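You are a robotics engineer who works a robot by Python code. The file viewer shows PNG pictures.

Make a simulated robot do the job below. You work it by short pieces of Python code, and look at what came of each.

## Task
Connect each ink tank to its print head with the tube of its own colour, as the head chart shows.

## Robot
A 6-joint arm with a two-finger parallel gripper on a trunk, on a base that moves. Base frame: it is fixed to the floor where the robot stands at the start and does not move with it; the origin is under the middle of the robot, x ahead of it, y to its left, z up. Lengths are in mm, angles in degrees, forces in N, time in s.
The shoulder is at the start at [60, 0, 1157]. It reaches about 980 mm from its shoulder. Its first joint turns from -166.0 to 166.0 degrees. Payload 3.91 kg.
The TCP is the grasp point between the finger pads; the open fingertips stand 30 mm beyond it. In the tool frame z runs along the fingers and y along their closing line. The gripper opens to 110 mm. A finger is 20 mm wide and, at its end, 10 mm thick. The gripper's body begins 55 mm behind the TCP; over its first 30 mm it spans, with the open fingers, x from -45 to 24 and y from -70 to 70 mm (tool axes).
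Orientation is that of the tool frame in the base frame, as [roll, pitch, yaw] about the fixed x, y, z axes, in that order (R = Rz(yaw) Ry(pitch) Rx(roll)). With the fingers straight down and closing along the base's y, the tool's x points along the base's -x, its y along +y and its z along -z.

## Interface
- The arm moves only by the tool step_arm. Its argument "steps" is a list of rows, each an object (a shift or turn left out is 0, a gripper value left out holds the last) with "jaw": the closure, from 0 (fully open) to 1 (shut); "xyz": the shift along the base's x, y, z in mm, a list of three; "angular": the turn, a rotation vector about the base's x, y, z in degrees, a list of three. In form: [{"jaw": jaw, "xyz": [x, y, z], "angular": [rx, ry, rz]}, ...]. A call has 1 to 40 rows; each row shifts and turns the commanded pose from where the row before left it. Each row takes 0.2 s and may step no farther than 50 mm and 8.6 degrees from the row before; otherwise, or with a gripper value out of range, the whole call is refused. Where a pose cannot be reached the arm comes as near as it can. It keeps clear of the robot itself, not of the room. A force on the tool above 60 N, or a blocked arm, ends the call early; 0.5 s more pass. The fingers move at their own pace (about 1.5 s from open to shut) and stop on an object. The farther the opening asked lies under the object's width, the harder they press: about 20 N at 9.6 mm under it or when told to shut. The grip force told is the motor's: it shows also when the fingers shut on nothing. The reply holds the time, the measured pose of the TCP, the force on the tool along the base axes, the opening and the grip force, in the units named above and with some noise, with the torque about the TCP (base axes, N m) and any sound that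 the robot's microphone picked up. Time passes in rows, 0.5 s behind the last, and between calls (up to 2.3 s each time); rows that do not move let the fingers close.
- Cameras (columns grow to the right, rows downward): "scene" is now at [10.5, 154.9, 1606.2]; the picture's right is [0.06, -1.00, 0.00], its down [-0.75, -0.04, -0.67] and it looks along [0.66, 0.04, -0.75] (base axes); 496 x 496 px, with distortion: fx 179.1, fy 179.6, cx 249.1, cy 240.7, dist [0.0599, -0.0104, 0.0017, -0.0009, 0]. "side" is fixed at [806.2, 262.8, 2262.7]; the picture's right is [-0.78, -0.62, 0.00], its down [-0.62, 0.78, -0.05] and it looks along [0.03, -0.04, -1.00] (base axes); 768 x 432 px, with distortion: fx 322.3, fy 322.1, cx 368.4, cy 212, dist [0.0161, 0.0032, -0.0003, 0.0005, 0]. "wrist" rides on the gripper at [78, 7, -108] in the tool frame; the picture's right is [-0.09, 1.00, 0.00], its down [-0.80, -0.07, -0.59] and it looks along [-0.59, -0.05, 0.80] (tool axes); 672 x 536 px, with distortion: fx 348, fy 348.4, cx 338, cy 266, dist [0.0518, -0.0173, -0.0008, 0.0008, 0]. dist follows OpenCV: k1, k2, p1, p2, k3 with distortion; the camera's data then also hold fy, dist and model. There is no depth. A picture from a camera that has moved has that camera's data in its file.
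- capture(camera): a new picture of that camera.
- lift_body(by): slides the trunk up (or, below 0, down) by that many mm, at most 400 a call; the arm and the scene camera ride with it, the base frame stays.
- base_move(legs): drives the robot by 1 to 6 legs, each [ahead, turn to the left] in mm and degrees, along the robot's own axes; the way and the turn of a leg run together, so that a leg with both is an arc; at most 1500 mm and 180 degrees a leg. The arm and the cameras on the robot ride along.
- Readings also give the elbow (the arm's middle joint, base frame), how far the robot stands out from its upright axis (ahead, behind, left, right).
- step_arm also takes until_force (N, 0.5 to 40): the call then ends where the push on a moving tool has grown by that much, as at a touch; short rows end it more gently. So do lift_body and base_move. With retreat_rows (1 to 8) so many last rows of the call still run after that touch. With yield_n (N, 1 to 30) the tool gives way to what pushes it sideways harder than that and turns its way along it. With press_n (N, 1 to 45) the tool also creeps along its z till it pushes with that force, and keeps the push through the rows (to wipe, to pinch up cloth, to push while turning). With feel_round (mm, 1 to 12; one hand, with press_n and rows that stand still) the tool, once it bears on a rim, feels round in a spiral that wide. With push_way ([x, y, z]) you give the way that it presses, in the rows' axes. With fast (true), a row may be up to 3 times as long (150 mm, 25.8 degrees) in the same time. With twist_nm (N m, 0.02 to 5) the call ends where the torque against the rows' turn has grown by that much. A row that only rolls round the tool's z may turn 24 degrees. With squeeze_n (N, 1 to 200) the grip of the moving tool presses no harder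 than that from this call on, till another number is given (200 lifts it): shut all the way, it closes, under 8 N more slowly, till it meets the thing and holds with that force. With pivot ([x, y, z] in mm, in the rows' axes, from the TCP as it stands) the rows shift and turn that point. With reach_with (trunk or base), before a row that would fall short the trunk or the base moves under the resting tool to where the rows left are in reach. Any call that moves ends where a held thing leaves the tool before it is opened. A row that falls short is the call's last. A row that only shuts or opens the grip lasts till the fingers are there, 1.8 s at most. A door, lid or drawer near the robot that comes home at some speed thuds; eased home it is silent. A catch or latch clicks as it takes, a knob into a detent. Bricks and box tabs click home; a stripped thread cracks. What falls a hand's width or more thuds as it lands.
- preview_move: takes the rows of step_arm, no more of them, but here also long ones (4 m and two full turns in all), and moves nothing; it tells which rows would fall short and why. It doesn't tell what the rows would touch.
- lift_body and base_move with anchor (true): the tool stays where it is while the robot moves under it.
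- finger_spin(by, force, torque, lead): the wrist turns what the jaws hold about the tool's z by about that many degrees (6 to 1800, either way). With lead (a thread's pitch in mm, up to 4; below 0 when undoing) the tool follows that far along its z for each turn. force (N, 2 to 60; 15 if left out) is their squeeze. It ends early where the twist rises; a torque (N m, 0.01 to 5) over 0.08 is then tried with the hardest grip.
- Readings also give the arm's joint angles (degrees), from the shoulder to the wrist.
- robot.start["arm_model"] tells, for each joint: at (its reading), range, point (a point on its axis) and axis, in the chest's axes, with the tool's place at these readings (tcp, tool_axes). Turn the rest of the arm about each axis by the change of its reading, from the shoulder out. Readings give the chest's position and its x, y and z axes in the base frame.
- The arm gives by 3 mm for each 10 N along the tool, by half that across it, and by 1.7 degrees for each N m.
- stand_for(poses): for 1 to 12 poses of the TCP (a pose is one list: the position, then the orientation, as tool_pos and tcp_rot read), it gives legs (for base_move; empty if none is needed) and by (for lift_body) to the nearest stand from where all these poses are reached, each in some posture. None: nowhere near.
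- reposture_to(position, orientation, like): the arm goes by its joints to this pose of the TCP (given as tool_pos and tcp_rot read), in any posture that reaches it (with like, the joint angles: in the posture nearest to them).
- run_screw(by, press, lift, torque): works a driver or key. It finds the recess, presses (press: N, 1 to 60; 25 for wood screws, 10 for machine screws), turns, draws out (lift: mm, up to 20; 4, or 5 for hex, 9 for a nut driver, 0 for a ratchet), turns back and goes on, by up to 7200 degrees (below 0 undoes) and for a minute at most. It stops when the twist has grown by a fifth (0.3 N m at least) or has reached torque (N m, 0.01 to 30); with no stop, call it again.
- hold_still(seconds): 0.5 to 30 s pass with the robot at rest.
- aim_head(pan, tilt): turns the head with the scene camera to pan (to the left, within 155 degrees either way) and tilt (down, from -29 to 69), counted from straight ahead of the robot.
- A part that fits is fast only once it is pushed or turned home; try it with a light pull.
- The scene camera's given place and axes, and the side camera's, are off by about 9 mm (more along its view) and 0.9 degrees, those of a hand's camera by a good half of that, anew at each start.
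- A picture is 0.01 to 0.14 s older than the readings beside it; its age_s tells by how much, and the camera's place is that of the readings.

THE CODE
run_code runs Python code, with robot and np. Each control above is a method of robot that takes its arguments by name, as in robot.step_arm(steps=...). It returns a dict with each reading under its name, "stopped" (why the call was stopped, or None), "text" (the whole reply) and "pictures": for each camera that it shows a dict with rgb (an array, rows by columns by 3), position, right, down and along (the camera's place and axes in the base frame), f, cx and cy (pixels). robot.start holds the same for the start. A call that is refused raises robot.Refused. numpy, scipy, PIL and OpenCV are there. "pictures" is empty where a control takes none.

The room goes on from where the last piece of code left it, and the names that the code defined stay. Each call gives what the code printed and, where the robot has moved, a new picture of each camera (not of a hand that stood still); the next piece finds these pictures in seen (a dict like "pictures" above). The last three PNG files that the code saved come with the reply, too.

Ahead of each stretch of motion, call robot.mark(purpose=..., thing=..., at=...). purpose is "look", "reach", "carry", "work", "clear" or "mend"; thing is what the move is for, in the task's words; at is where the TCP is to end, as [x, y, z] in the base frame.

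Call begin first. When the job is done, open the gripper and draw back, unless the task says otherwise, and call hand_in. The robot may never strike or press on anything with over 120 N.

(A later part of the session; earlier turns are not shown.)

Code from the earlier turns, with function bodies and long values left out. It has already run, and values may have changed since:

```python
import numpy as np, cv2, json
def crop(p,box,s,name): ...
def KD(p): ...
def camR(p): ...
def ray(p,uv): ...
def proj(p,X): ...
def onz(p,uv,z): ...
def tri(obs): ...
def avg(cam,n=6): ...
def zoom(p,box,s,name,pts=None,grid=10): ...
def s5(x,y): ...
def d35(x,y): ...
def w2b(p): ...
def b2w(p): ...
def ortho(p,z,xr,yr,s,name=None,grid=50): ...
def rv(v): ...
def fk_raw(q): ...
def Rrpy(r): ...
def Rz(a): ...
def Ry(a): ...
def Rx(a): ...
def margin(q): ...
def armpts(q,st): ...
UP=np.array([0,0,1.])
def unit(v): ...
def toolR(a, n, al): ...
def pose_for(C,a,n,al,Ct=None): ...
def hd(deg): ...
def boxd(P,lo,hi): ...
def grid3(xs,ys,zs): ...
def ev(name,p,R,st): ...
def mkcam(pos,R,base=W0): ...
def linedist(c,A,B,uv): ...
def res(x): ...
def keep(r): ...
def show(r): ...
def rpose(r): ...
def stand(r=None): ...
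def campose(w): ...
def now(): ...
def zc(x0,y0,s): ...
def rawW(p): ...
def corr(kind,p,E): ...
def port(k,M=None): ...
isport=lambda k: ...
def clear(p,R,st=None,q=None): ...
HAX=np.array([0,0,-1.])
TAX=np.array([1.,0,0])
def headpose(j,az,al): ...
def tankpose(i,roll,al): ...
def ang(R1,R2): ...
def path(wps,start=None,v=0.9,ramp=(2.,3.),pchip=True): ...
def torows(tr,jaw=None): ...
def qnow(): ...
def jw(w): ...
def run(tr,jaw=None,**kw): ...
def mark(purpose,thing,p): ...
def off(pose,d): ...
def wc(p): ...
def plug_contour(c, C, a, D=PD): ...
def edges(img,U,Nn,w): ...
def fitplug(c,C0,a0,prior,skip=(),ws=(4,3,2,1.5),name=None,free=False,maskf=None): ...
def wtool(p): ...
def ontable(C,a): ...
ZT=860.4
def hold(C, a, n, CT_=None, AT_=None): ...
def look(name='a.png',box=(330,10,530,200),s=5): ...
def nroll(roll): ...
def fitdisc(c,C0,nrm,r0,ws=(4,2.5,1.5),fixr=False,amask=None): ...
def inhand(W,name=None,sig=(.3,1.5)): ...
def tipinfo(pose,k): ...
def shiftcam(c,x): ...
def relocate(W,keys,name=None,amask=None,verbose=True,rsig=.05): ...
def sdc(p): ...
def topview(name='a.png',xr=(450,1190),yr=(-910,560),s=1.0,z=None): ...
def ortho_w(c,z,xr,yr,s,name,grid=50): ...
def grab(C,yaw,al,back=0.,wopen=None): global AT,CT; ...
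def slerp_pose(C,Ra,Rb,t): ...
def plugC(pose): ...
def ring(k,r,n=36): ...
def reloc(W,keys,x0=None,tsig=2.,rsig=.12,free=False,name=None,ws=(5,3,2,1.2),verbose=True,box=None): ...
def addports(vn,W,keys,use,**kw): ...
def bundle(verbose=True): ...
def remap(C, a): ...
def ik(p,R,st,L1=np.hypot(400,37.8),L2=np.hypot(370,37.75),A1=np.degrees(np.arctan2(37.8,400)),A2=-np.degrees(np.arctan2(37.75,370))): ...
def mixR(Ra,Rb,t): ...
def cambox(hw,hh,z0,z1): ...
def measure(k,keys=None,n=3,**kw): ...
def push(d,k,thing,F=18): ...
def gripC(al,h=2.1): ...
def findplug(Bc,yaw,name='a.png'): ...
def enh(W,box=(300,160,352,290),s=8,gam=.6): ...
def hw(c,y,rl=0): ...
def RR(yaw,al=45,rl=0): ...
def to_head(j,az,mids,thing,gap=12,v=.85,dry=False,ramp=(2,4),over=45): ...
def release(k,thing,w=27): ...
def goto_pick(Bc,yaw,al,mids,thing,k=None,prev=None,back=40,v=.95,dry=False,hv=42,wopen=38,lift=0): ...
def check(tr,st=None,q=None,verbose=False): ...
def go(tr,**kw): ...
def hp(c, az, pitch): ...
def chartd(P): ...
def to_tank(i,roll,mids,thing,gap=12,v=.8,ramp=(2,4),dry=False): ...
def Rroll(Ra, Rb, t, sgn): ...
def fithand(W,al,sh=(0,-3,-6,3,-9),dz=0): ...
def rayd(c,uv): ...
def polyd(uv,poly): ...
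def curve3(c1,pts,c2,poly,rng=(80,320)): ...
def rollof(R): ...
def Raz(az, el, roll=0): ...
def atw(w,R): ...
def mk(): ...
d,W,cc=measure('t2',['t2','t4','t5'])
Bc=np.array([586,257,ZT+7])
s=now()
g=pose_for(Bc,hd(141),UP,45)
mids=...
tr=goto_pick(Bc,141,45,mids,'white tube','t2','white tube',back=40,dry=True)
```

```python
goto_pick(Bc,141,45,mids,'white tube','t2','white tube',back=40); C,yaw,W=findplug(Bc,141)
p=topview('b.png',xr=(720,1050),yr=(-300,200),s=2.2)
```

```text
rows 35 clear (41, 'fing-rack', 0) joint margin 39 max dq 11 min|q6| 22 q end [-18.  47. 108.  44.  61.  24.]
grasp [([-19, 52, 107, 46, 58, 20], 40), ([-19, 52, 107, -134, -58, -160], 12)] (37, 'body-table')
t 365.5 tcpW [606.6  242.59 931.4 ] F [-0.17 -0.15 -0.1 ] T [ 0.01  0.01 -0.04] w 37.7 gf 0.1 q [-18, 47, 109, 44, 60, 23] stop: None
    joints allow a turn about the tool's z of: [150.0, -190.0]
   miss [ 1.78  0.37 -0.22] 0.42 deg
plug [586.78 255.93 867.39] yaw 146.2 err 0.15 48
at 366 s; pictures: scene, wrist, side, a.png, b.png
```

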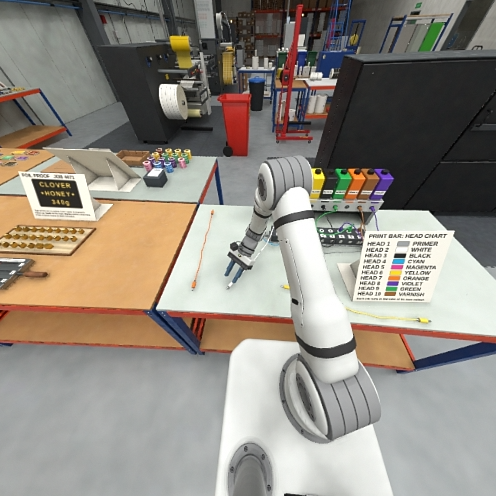

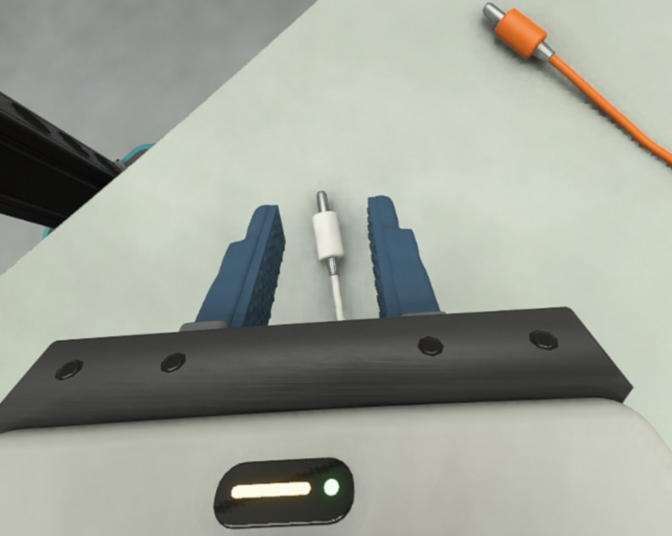

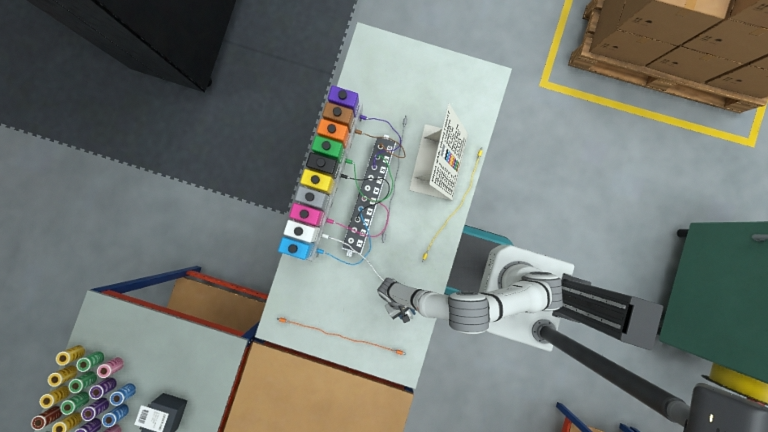

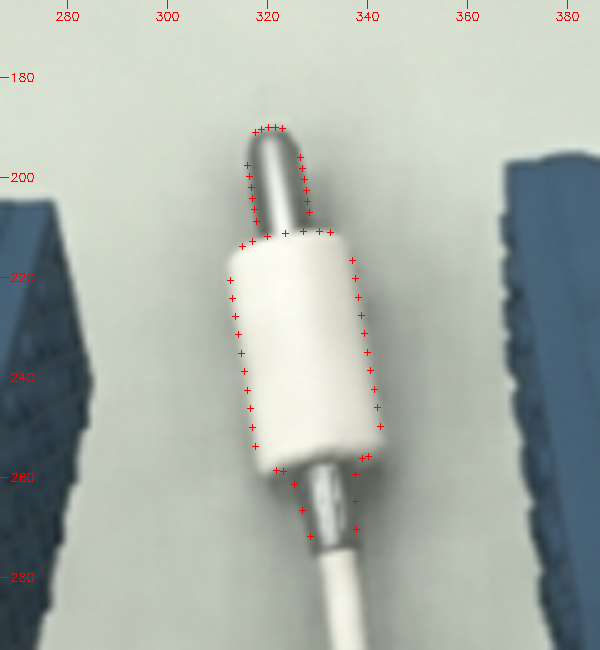

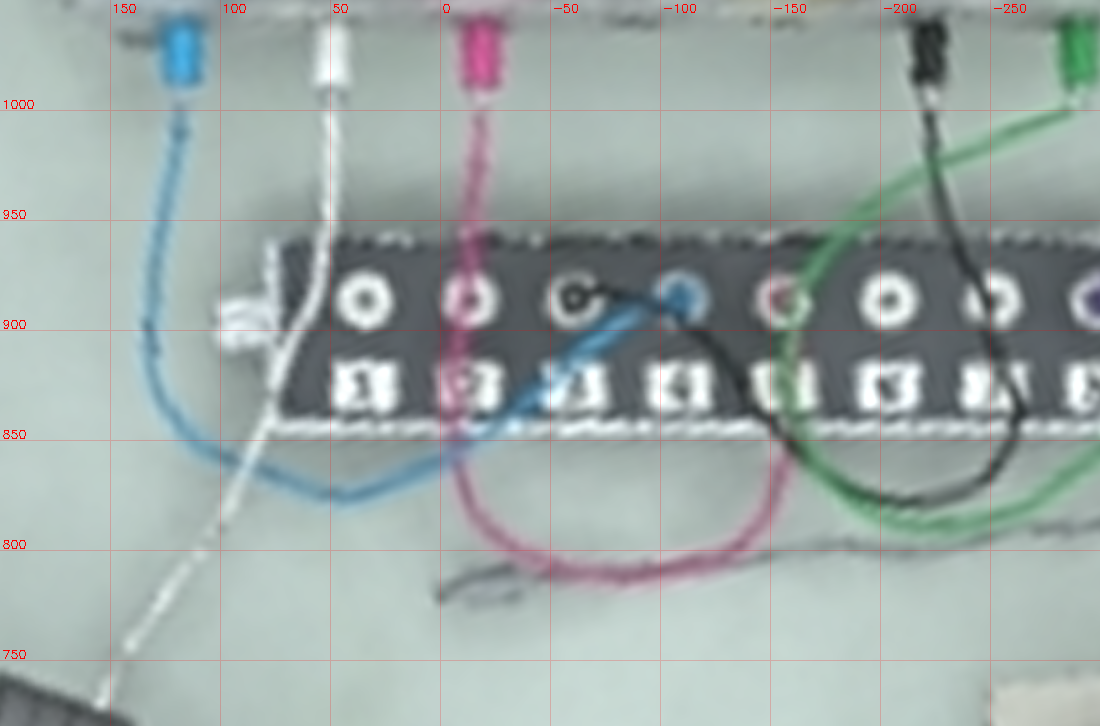

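```python
W=grab(C,yaw,45,back=1.5); CT,AT=fithand(W,45)
H=port('h2'); AZ=125
wps=[hp([606,243,925],145,4),hp([690,175,1005],139,30),hp([800,85,1035],131,62),hp([893,22,1015],126,86),hp(H+[-3,25,60],AZ,90),hp(H+[-2,20,37],AZ,90),hp(H+[0,0,35],AZ,90)]
tr=path(wps,v=.75,ramp=(2,6)); check(tr,verbose=True); print(np.array([plugC(t)-H for t in tr[-9:]]).round(0))
```

```text
t 370.1 tcpW [604.51 242.43 889.5 ] F [ 0.36 -0.46  0.5 ] T [-0.04 -0.   -0.04] w 13.8 gf 20.1 q [-20, 54, 105, 41, 60, 20] stop: None
    joints allow a turn about the tool's z of: [150.0, -190.0]
    a touch in row 15; it went on from row 17
corner z 861.9 CT [-1.09  0.11 32.16] AT [0.71 0.   0.71] e 0.09 24 front gap 6.0
corner z 861.9 CT [-1.08  0.11 32.16] AT [0.71 0.   0.71] e 0.09 24 front gap 6.0
0 [606. 241. 899.] [-19.  52. 105.  41.  60.  21.] (46, 'body-table')
1 [613. 237. 925.] [-19.  49. 106.  39.  61.  23.] (74, 'body-table')
2 [626. 229. 957.] [-18.  44. 106.  36.  62.  27.] (110, 'body-table')
3 [643. 215. 986.] [-17.  40. 106.  32.  60.  32.] (145, 'body-table')
4 [ 660.  200. 1007.] [-17.  36. 106.  28.  58.  36.] (173, 'body-table')
5 [ 676.  186. 1023.] [-16.  33. 106.  23.  56.  41.] (196, 'body-table')
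6 [ 692.  173. 1035.] [-16.  31. 106.  17.  53.  46.] (209, 'body-bar')
7 [ 708.  159. 1043.] [-16.  30. 106.  12.  50.  51.] (209, 'fing-bar')
8 [ 726.  145. 1050.] [-16.  29. 105.   5.  48.  57.] (199, 'fing-bar')
9 [ 744.  130. 1057.] [-16.  29. 104.  -2.  46.  63.] (190, 'fing-bar')
10 [ 764.  115. 1062.] [-16.  29. 103. -10.  44.  70.] (182, 'fing-bar')
11 [ 783.  100. 1065.] [-16.  30. 102. -18.  43.  77.] (175, 'fing-bar')
12 [ 803.   86. 1065.] [-16.  31. 101. -27.  43.  85.] (162, 'body-rack')
13 [ 825.   73. 1062.] [-16.  34.  99. -36.  43.  93.] (144, 'body-rack')
14 [ 848.   59. 1056.] [-16.  37.  96. -45.  44. 101.] (125, 'body-rack')
15 [ 871.   45. 1045.] [-16.  40.  94. -54.  45. 109.] (106, 'body-rack')
16 [ 888.   35. 1025.] [-16.  44.  92. -62.  47. 116.] (92, 'body-rack')
17 [ 895.   31. 1000.] [-15.  48.  91. -66.  47. 121.] (86, 'fing-bar')
18 [896.  27. 979.] [-15.  50.  90. -68.  46. 123.] (65, 'fing-bar')
19 [897.  17. 971.] [-14.  51.  91. -69.  45. 124.] (57, 'fing-bar')
20 [898.   8. 971.] [-13.  50.  91. -70.  44. 124.] (57, 'fing-bar')
21 [898.   5. 971.] [-13.  50.  91. -70.  44. 124.] (57, 'fing-bar')
rows 22 clear (46, 'body-table', 0) joint margin 41 max dq 9 min|q6| 43 q end [-13.  50.  91. -70.  44. 124.]
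[[-78.  75. 120.]
 [-53.  59. 115.]
 [-29.  43. 107.]
 [-11.  31.  89.]
 [ -3.  26.  64.]
 [ -2.  22.  43.]
 [ -1.  12.  35.]
 [ -0.   3.  35.]
 [  0.   0.  35.]]
at 370 s; pictures: scene, wrist, side, a.png
```

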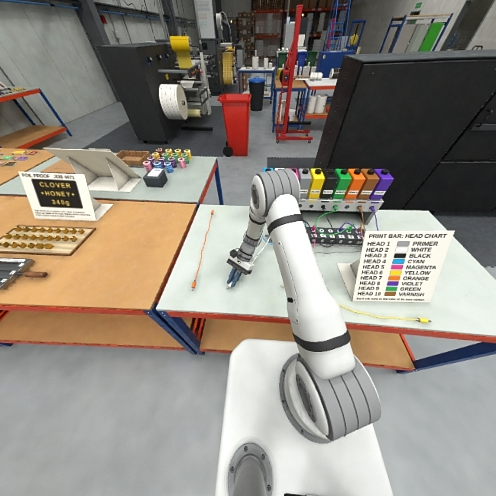

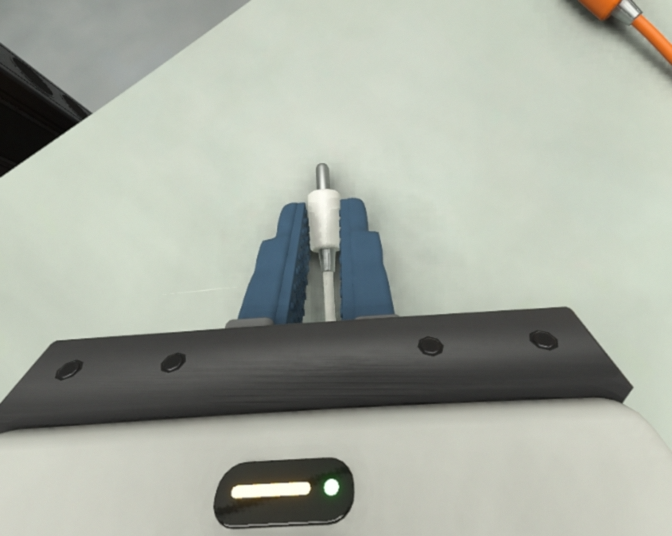

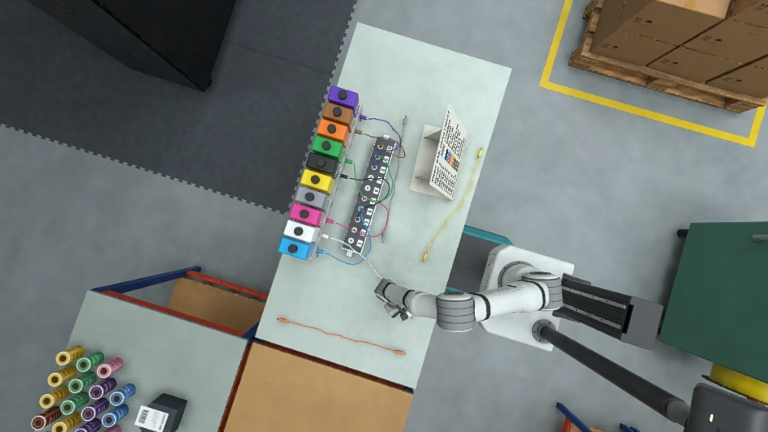

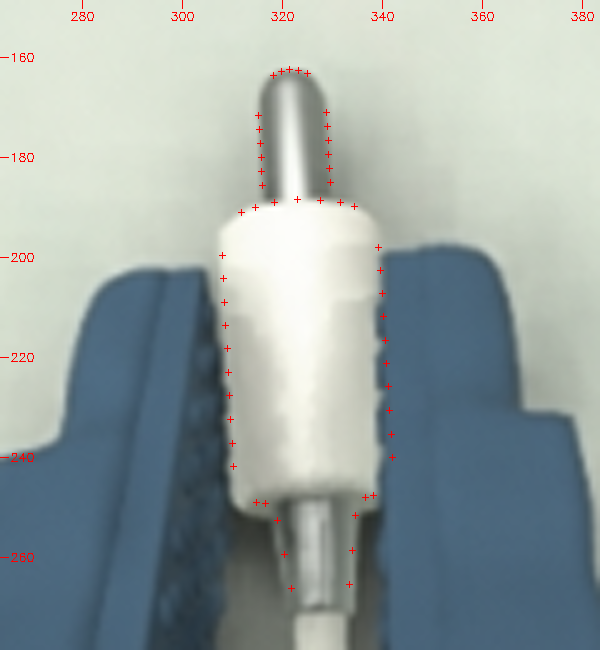

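```python
mark('carry','white tube',hold(H+[0,0,12.3],HAX,hd(AZ))[0]); go(tr)
def bright(W,box=(230,90,440,290),s=4,name='a.png',g=.6):
    im=dict(W); im['rgb']=np.clip(255*(np.asarray(W['rgb'],float)/255)**g,0,255).astype(np.uint8); zoom(im,box,s,name)
d,W,cc=measure('h2',['h1','h2']); bright(W)
p=avg('side',4); zoom(p,(310,195,410,295),9,'b.png')
```

```text
rows 22 clear (46, 'body-table', 0) joint margin 41 max dq 9 min|q6| 43 q end [-13.  50.  91. -70.  44. 124.]
t 374.8 tcpW [896.77   5.96 969.8 ] F [ 0.35  0.08 -0.6 ] T [0.01 0.01 0.02] w 13.8 gf 20.2 q [-13, 50, 92, -71, 44, 125] stop: None
    joints allow a turn about the tool's z of: [40.0, -290.0]
   miss [-1.08  2.1  -0.77] 0.32 deg
h1:36/36 h2:34/36 
   shift [-0.01  1.55 -1.37 -0.01 -0.03 -0.08  0.04  0.02] sd [0.3  0.14 0.31]
   tip-port [-1.02  3.63  5.94] tilt 0.2 | in hand moved [-0.01 -0.31 -0.02] [ 0.  0. -0.] 0.14
at 375 s; pictures: scene, wrist, side, a.png, b.png
```

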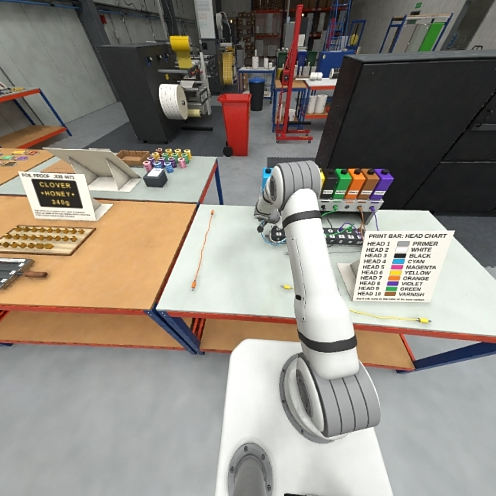

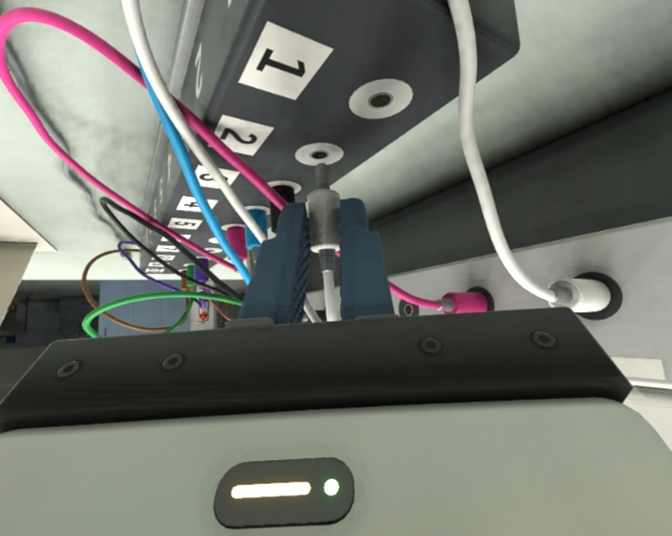

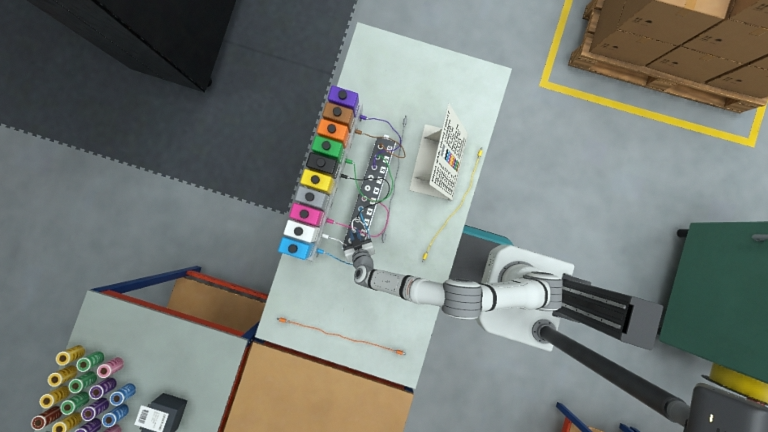

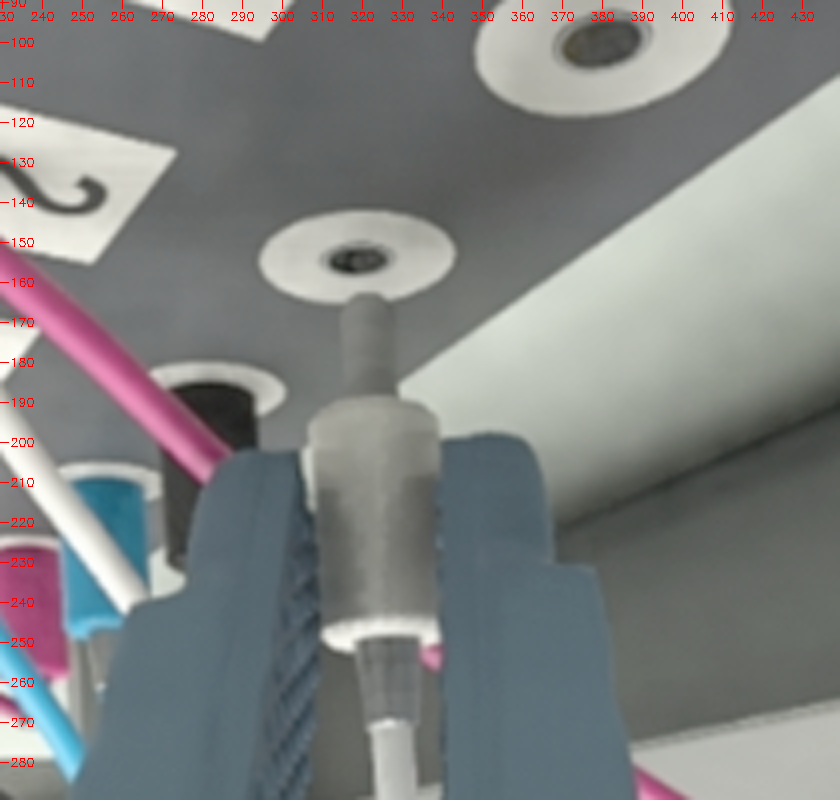

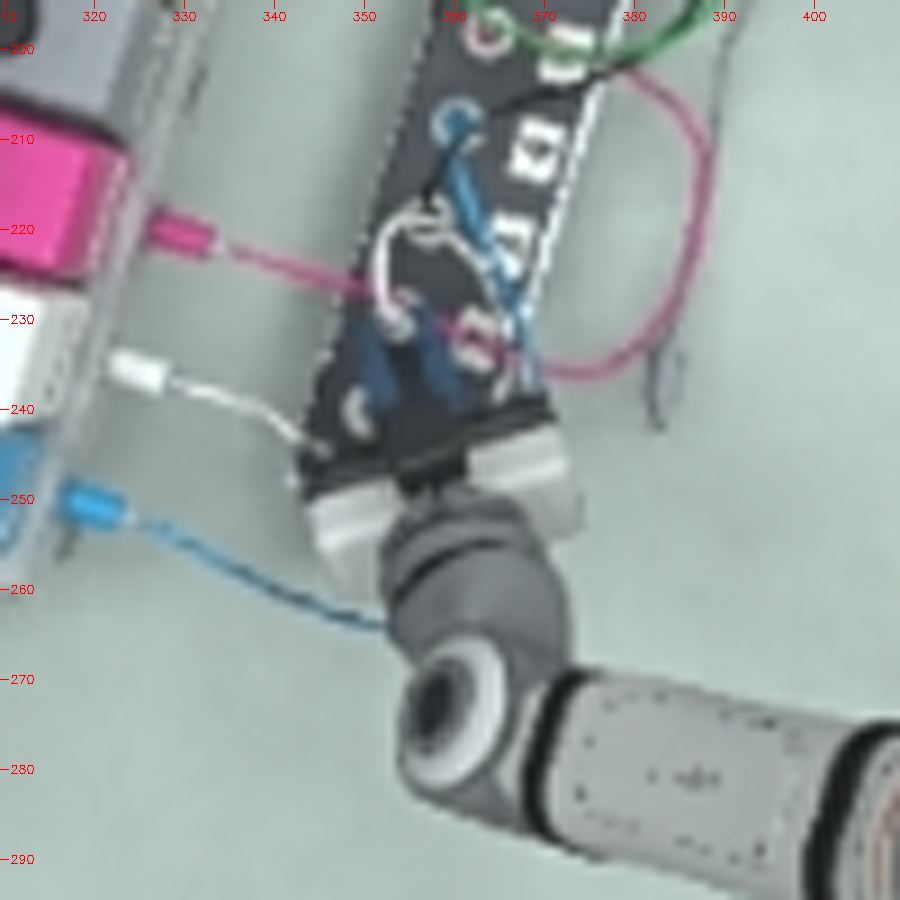

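```python
r=push(d,'h2','white tube'); d2,W,cc=measure('h2',['h1']); bright(W)
p=avg('side',4); zoom(p,(310,195,410,295),9,'b.png')
```

```text
t 378.5 tcpW [899.1    2.28 948.8 ] F [ 2.28  0.62 -4.9 ] T [ 0.04 -0.04  0.09] w 13.8 gf 19.8 q [-13, 52, 91, -73, 43, 128] stop: None
    mean force: [1.75, 1.21, -3.19]
    joints allow a turn about the tool's z of: [40.0, -300.0]
    a touch in row 13; it went on from row 16
    heard: snap
h1:36/36 
   shift [-0.31  1.04 -2.15  0.05 -0.01  0.    0.    0.  ] sd [0.34 0.35 0.32]
   tip-port [  0.96  -0.53 -15.22] tilt 0.5 | in hand moved [ -0.42 -11.6   -0.42] [-0.    0.01  0.  ] 0.19
at 379 s; pictures: scene, wrist, side, a.png, b.png
```

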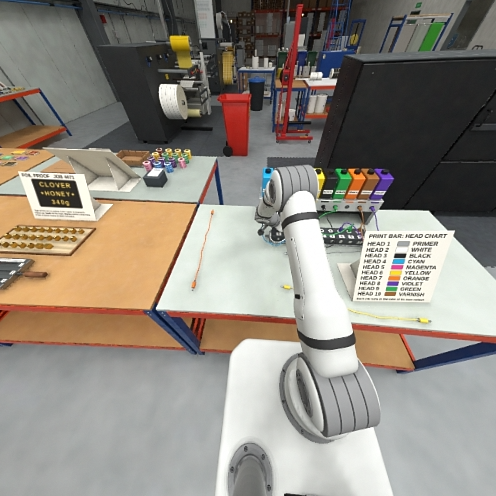

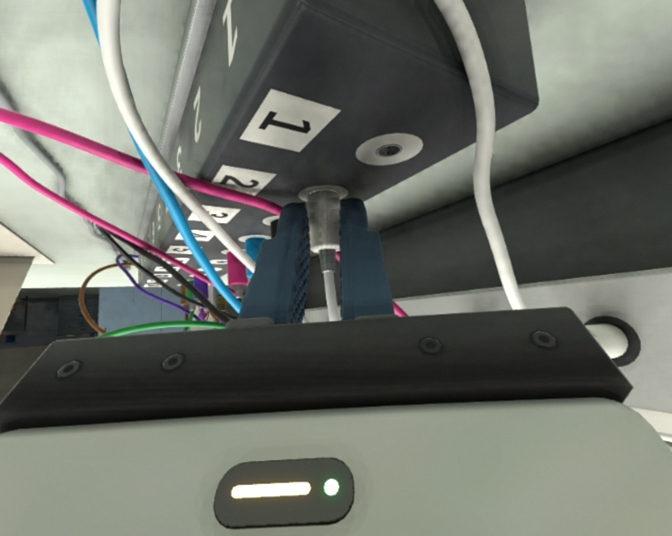

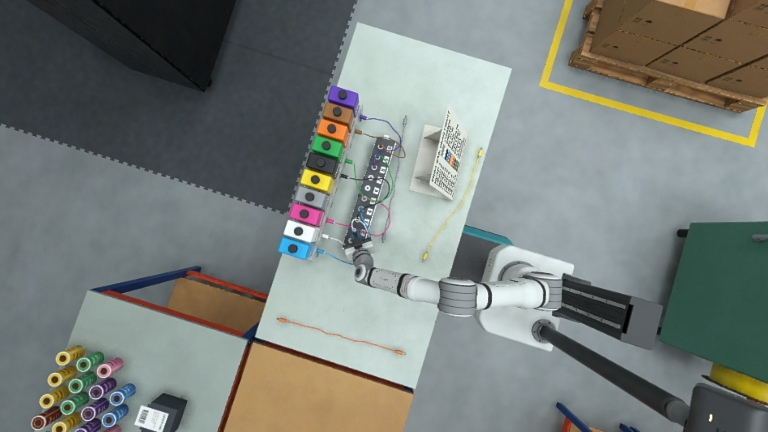

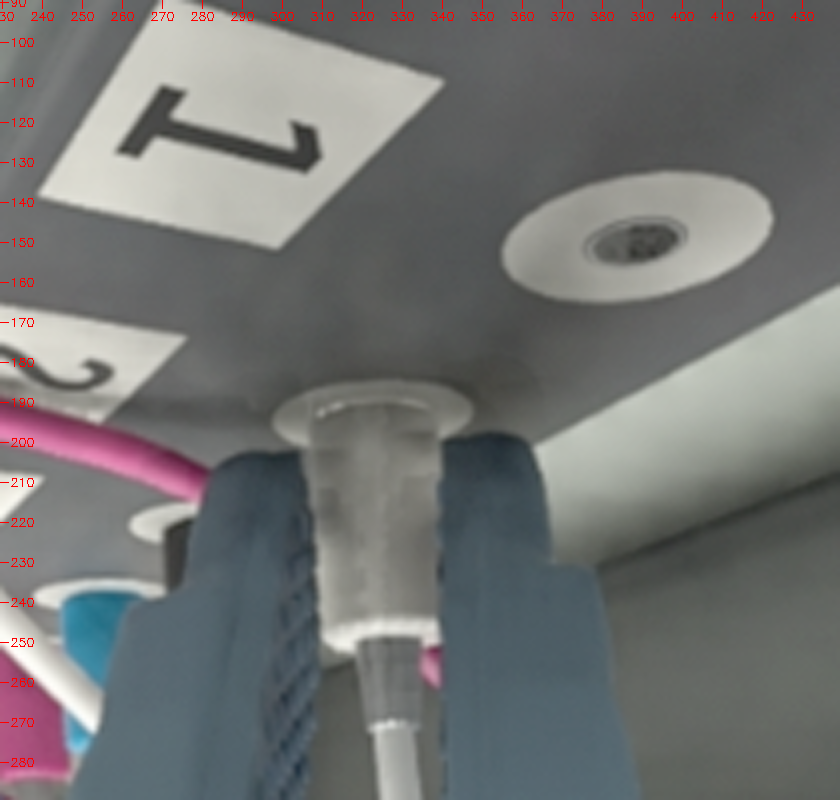

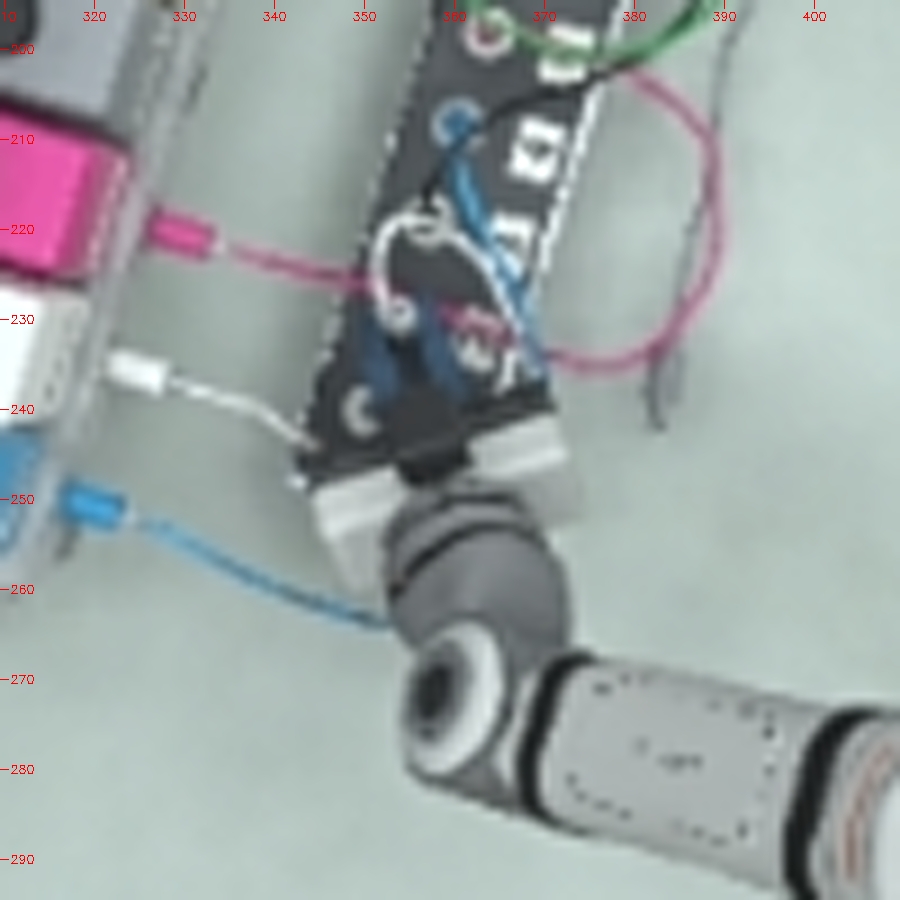

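```python
for rl in (-20,-10,0,10,20,30,36,42,48,55): ev('t8 %d'%rl,*tankpose(8,rl,45),stand())
for rl in (-20,-10,0,10,20,30,36): ev('t5 %d'%rl,*tankpose(5,rl,45),stand())
for rl in (-20,-10,0,10,20,30,36): ev('t4 %d'%rl,*tankpose(4,rl,45),stand())
Bc=np.array([576,419,ZT+7]); s=now(); g=pose_for(Bc,hd(180),UP,45)
mids=[([815,130,1035],.25),([690,310,1020],.7)]
tr=goto_pick(Bc,180,45,mids,'orange tube','h2','white tube',back=42,lift=6,dry=True); q=check(tr,verbose=True)
```

```text
t8 -20 [([32, 63, 57, 60, 42, 116], 55), ([32, 63, 57, -120, -42, -64], 44)] (33, 'fing-rack')
t8 -10 [([30, 60, 62, 58, 33, 111], 58), ([30, 60, 62, -122, -33, -69], 42)] (33, 'fing-rack')
t8 0 [([28, 58, 67, 56, 23, 106], 60), ([28, 58, 67, -124, -23, -74], 40)] (33, 'fing-rack')
t8 10 [([26, 56, 71, 54, 14, 102], 62), ([26, 56, 71, -126, -14, -78], 38)] (33, 'fing-rack')
t8 20 [([24, 55, 74, 56, 4, 94], 63), ([24, 55, 74, -124, -4, -86], 40)] (33, 'fing-rack')
t8 30 [([21, 55, 77, -133, 6, -82], 31), ([21, 55, 77, 47, -6, 98], 63)] (33, 'fing-rack')
t8 36 [([20, 55, 78, -133, 12, -86], 31), ([20, 55, 78, 47, -12, 94], 63)] (33, 'fing-rack')
t8 42 [([19, 56, 79, -133, 18, -89], 31), ([19, 56, 79, 47, -18, 91], 62)] (33, 'fing-rack')
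t8 48 [([18, 57, 80, -134, 24, -91], 30), ([18, 57, 80, 46, -24, 89], 61)] (33, 'fing-rack')
t8 55 [([17, 58, 81, -135, 31, -94], 29), ([17, 58, 81, 45, -31, 86], 60)] (33, 'fing-rack')
t5 -20 [([18, 52, 81, 81, 26, 102], 66), ([18, 52, 81, -99, -26, -78], 65)] (33, 'fing-rack')
t5 -10 [([15, 51, 83, 79, 18, 97], 64), ([15, 51, 83, -101, -18, -83], 63)] (33, 'fing-rack')
t5 0 [([13, 49, 85, 80, 9, 91], 62), ([13, 49, 85, -100, -9, -89], 62)] (33, 'fing-rack')
t5 10 [([10, 49, 86, -161, 1, -32], 3), ([10, 49, 86, 19, -1, 148], 24)] (33, 'fing-rack')
t5 20 [([7, 49, 87, -114, 10, -85], 50), ([7, 49, 87, 66, -10, 95], 60)] (33, 'fing-rack')
t5 30 [([5, 50, 87, -114, 19, -90], 50), ([5, 50, 87, 66, -19, 90], 60)] (33, 'fing-rack')
t5 36 [([3, 51, 88, -114, 25, -93], 50), ([3, 51, 88, 66, -25, 87], 59)] (33, 'fing-rack')
t4 -20 [([12, 50, 85, 88, 22, 98], 62), ([12, 50, 85, -92, -22, -82], 62)] (33, 'fing-rack')
t4 -10 [([10, 49, 86, 88, 13, 93], 61), ([10, 49, 86, -92, -13, -87], 61)] (33, 'fing-rack')
t4 0 [([7, 48, 87, 94, 4, 82], 60), ([7, 48, 87, -86, -4, -98], 60)] (33, 'fing-rack')
t4 10 [([4, 48, 88, -111, 5, -79], 53), ([4, 48, 88, 69, -5, 101], 59)] (33, 'fing-rack')
t4 20 [([2, 49, 88, -106, 14, -89], 58), ([2, 49, 88, 74, -14, 91], 59)] (33, 'fing-rack')
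t4 30 [([-1, 50, 88, -106, 23, -94], 58), ([-1, 50, 88, 74, -23, 86], 59)] (33, 'fing-rack')
t4 36 [([-2, 51, 88, -107, 28, -96], 57), ([-2, 51, 88, 73, -28, 84], 59)] (33, 'fing-rack')
rows 17 clear (45, 'fing-bar', 0) joint margin 31 max dq 13 min|q6| 44 q end [-40.  63.  71.  28.  84.  28.]
grasp [([-40, 67, 70, 28, 81, 27], 34), ([-40, 67, 70, -152, -81, -153], 12)] (37, 'body-table')
0 [895.   8. 959.] [-13.  51.  92. -72.  44. 127.] (45, 'fing-bar')
1 [882.  27. 985.] [-15.  48.  94. -70.  46. 126.] (71, 'fing-bar')
2 [ 861.   59. 1009.] [-18.  44.  96. -61.  46. 117.] (97, 'fing-bar')
3 [ 842.   88. 1025.] [-20.  41.  96. -50.  47. 105.] (122, 'fing-bar')
4 [ 826.  114. 1033.] [-21.  39.  95. -40.  48.  93.] (143, 'fing-bar')
5 [ 809.  139. 1035.] [-22.  39.  94. -30.  50.  82.] (159, 'fing-bar')
6 [ 791.  165. 1034.] [-24.  39.  92. -22.  53.  73.] (172, 'fing-bar')
7 [ 772.  195. 1033.] [-25.  39.  91. -14.  56.  65.] (190, 'fing-bar')
8 [ 750.  227. 1031.] [-27.  40.  89.  -7.  60.  59.] (210, 'body-table')
9 [ 727.  260. 1027.] [-29.  42.  87.  -1.  65.  53.] (201, 'body-table')
10 [ 703.  293. 1023.] [-31.  44.  85.   5.  69.  48.] (191, 'body-table')
11 [ 680.  323. 1016.] [-33.  46.  83.  11.  73.  44.] (179, 'body-table')
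12 [ 657.  352. 1000.] [-35.  50.  80.  16.  76.  39.] (158, 'body-table')
13 [635. 379. 976.] [-37.  54.  77.  21.  79.  35.] (129, 'body-table')
14 [616. 402. 952.] [-39.  59.  74.  25.  82.  31.] (102, 'body-table')
15 [604. 415. 938.] [-40.  62.  72.  27.  84.  29.] (85, 'body-table')
16 [601. 419. 933.] [-40.  63.  71.  28.  84.  28.] (79, 'body-table')
rows 17 clear (45, 'fing-bar', 0) joint margin 31 max dq 13 min|q6| 44 q end [-40.  63.  71.  28.  84.  28.]
at 379 s; pictures: none, as the robot has not moved
```

```python
goto_pick(Bc,180,45,mids,'orange tube','h2','white tube',back=42,lift=6); C,yaw,W=findplug(Bc,180)
p=topview('b.png',xr=(720,1050),yr=(-300,200),s=2.2)
```

```text
rows 17 clear (45, 'fing-bar', 0) joint margin 31 max dq 13 min|q6| 44 q end [-40.  63.  71.  28.  84.  28.]
grasp [([-40, 67, 70, 28, 81, 27], 34), ([-40, 67, 70, -152, -81, -153], 12)] (37, 'body-table')
t 383.4 tcpW [599.38 418.05 932.7 ] F [ 0.09  0.5  -0.7 ] T [-0.03  0.01  0.02] w 37.8 gf 0.0 q [-40, 62, 71, 27, 84, 29] stop: None
    joints allow a turn about the tool's z of: [140.0, -200.0]
   miss [-0.45 -1.39  0.21] 0.44 deg
plug [576.31 419.48 867.4 ] yaw -177.4 err 0.12 48
at 383 s; pictures: scene, wrist, side, a.png, b.png
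```

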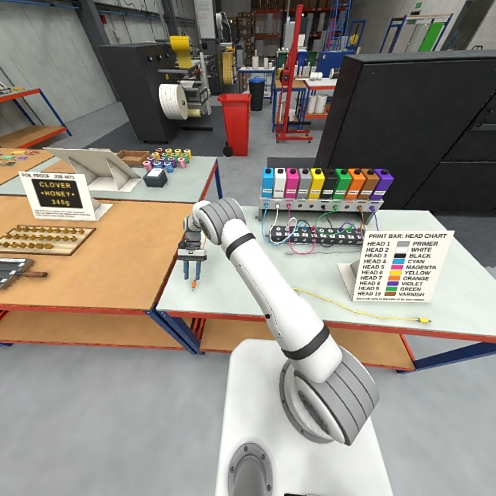

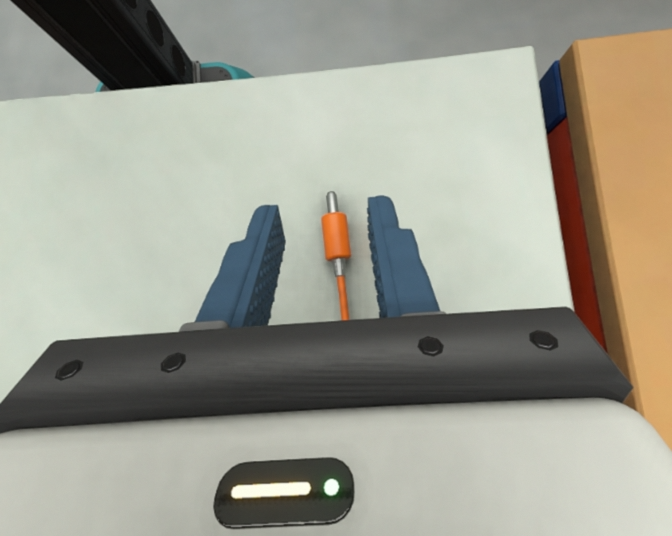

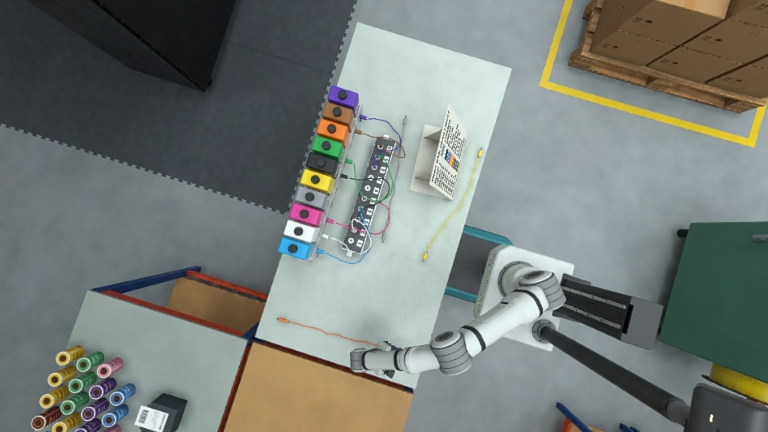

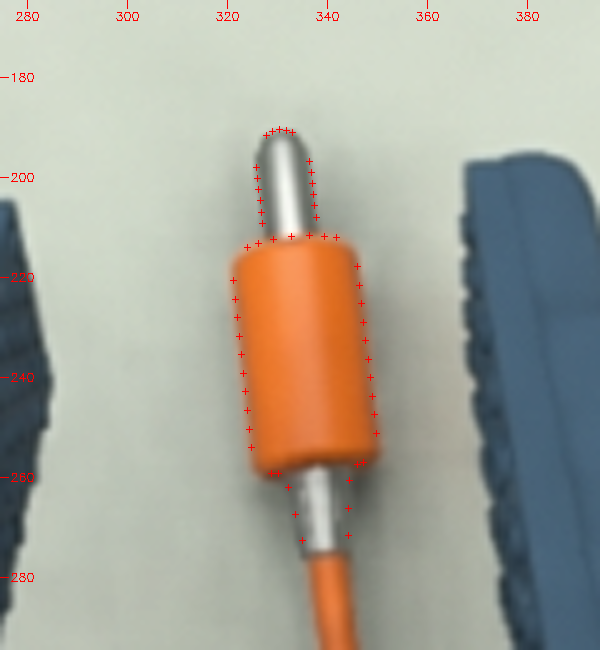

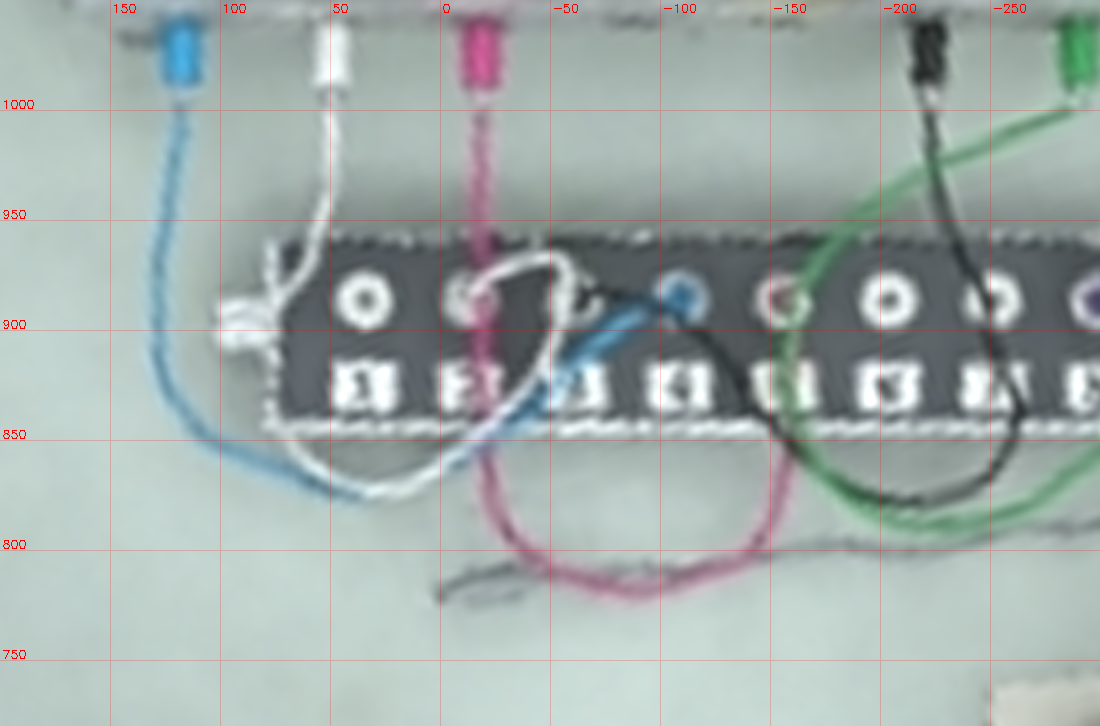

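```python
W=grab(C,yaw,45); CT,AT=fithand(W,45)
def trail(tr,E,L=495,sub=6):
    E=np.array(E,float); out=[]
    for a,b in zip(tr[:-1],tr[1:]):
        for t in np.linspace(0,1,sub+1)[1:]:
            B=(1-t)*(plugC(a)-a[1]@AT*24)+t*(plugC(b)-b[1]@AT*24); h=B[2]-867; rho=np.sqrt(max(L*L-h*h,0))*(1-0.12*min(1,h/400))
            v=E-B[:2]; n=np.linalg.norm(v)
            if n>rho: E=B[:2]+v/n*rho
        out.append(np.r_[plugC(b),E])
    return np.array(out)
mids=[([580,419,925],-174,0),([590,410,1080],-145,0),([590,360,1230],-110,0),([585,220,1290],-80,0),([585,40,1295],-55,5),([640,-100,1280],-36,15),([800,-225,1170],-16,32),([895,-300,1060],-4,41)]
tr=to_tank(8,43,mids,'orange tube',dry=True,v=.75); check(tr,verbose=True); print(trail(tr,[1091,441]).round(0)[::2])
```

```text
t 387.8 tcpW [596.97 421.24 889.4 ] F [-0.63  0.03  0.6 ] T [ 0.01  0.05 -0.01] w 13.6 gf 20.0 q [-41, 68, 68, 27, 83, 26] stop: None
    joints allow a turn about the tool's z of: [140.0, -190.0]
    a touch in row 15; it went on from row 17
corner z 861.5 CT [-1.03  0.1  32.19] AT [ 0.71 -0.01  0.71] e 0.11 24 front gap 6.1
corner z 861.5 CT [-1.03  0.1  32.19] AT [ 0.71 -0.01  0.71] e 0.11 24 front gap 6.1
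rows 43 clear (18, 'wrist-chart', 38) joint margin -9 max dq 12 min|q6| 21 q end [  20.   53.   86. -142.   21.  -81.]
0 [600. 422. 899.] [-41.  67.  68.  26.  84.  26.] (45, 'body-table')
1 [601. 421. 927.] [-41.  65.  68.  25.  87.  26.] (73, 'body-table')
2 [603. 421. 964.] [-41.  62.  67.  24.  91.  26.] (110, 'body-table')
3 [ 605.  422. 1000.] [-42.  60.  65.  21.  96.  24.] (147, 'body-table')
4 [ 606.  422. 1034.] [-43.  58.  62.  18. 101.  22.] (181, 'body-table')
5 [ 607.  422. 1063.] [-44.  58.  59.  14. 106.  18.] (210, 'body-table')
6 [ 608.  423. 1090.] [-46.  57.  56.  11. 111.  14.] (237, 'body-table')
7 [ 608.  422. 1117.] [-47.  56.  53.   7. 115.  10.] (264, 'body-table')
8 [ 607.  419. 1147.] [-48.  55.  52.   3. 119.   4.] (293, 'body-table')
9 [ 605.  413. 1177.] [-49.  52.  51.  -1. 122.  -1.] (311, 'upper-table')
10 [ 603.  404. 1207.] [-50.  49.  52.  -6. 123.  -8.] (311, 'upper-table')
11 [ 600.  393. 1233.] [-51.  46.  54. -10. 124. -14.] (311, 'upper-table')
12 [ 598.  381. 1253.] [-52.  43.  57. -15. 123. -21.] (311, 'upper-table')
13 [ 595.  363. 1271.] [-52.  38.  62. -19. 121. -27.] (311, 'upper-table')
14 [ 591.  336. 1287.] [-53.  33.  70. -23. 117. -33.] (311, 'upper-table')
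15 [ 587.  304. 1300.] [-52.  26.  78. -27. 113. -38.] (311, 'upper-table')
16 [ 583.  268. 1310.] [-52.  20.  86. -31. 108. -44.] (311, 'upper-table')
17 [ 581.  232. 1314.] [-51.  14.  93. -34. 102. -49.] (311, 'upper-table')
18 [ 579.  195. 1316.] [-49.   8. 101. -37.  97. -54.] (311, 'upper-table')
19 [ 577.  158. 1317.] [-47.   3. 107. -39.  93. -59.] (311, 'upper-table')
20 [ 575.  121. 1318.] [-44.  -2. 112. -42.  88. -65.] (311, 'upper-table')
21 [ 574.   84. 1318.] [-40.  -7. 117. -44.  84. -72.] (311, 'upper-table')
22 [ 575.   47. 1318.] [-35. -11. 121. -46.  79. -80.] (311, 'upper-table')
23 [ 582.   11. 1316.] [-29. -14. 124. -48.  73. -89.] (311, 'upper-table')
24 [ 594.  -23. 1313.] [-22. -15. 126. -50.  66. -97.] (311, 'upper-table')
25 [ 610.  -56. 1308.] [ -15.  -15.  127.  -51.   59. -106.] (281, 'fing-chart')
26 [ 629.  -87. 1301.] [  -8.  -14.  127.  -53.   51. -114.] (250, 'fing-chart')
27 [ 652. -113. 1289.] [  -2.  -10.  127.  -56.   45. -119.] (218, 'fing-chart')
28 [ 678. -135. 1273.] [   2.   -6.  126.  -60.   39. -121.] (187, 'fing-chart')
29 [ 704. -153. 1255.] [   5.   -1.  125.  -66.   35. -120.] (158, 'fing-chart')
30 [ 730. -170. 1235.] [   7.    3.  123.  -73.   31. -118.] (133, 'fing-chart')
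31 [ 755. -187. 1214.] [   9.    9.  121.  -81.   29. -114.] (113, 'fing-chart')
32 [ 779. -205. 1192.] [  11.   13.  119.  -90.   26. -109.] (95, 'body-chart')
33 [ 802. -223. 1170.] [  13.   18.  117. -101.   25. -103.] (72, 'body-chart')
34 [ 822. -241. 1145.] [  15.   23.  114. -113.   24.  -95.] (62, 'body-chart')
35 [ 842. -259. 1119.] [  17.   28.  112. -124.   24.  -88.] (55, 'body-chart')
36 [ 862. -275. 1092.] [  18.   33.  108. -134.   24.  -82.] (50, 'flange-chart')
37 [ 883. -290. 1066.] [  19.   38.  104. -142.   25.  -78.] (31, 'wrist-chart')
38 [ 902. -305. 1038.] [  21.   44.  100. -148.   25.  -74.] (18, 'wrist-chart')
39 [ 923. -314. 1016.] [  21.   48.   95. -150.   24.  -73.] (29, 'wrist-chart')
40 [ 945. -314. 1008.] [  20.   51.   90. -147.   23.  -77.] (41, 'fore-chart')
41 [ 959. -314. 1006.] [  20.   53.   87. -143.   22.  -79.] (47, 'fore-chart')
42 [ 963. -314. 1005.] [  20.   53.   86. -142.   21.  -81.] (49, 'body-bar')
rows 43 clear (18, 'wrist-chart', 38) joint margin -9 max dq 12 min|q6| 21 q end [  20.   53.   86. -142.   21.  -81.]
[[ 578.  420.  876. 1091.  441.]
 [ 581.  418.  940. 1083.  441.]
 [ 585.  415. 1011. 1061.  440.]
 [ 589.  411. 1067. 1035.  439.]
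 [ 591.  404. 1123.  999.  438.]
 [ 591.  385. 1183.  947.  434.]
 [ 590.  360. 1230.  894.  428.]
 [ 588.  314. 1263.  841.  415.]
 [ 585.  246. 1287.  782.  388.]
 [ 585.  174. 1292.  737.  353.]
 [ 584.  101. 1294.  697.  304.]
 [ 586.   28. 1295.  664.  246.]
 [ 607.  -42. 1290.  646.  195.]
 [ 644. -105. 1279.  640.  150.]
 [ 693. -153. 1251.  640.  132.]
 [ 746. -188. 1214.  641.  126.]
 [ 797. -223. 1173.  646.  113.]
 [ 841. -259. 1126.  653.   97.]
 [ 883. -292. 1075.  660.   82.]
 [ 923. -321. 1020.  670.   65.]
 [ 967. -330.  991.  680.   49.]
 [ 985. -330.  988.  686.   41.]]
at 388 s; pictures: scene, wrist, side, a.png
```

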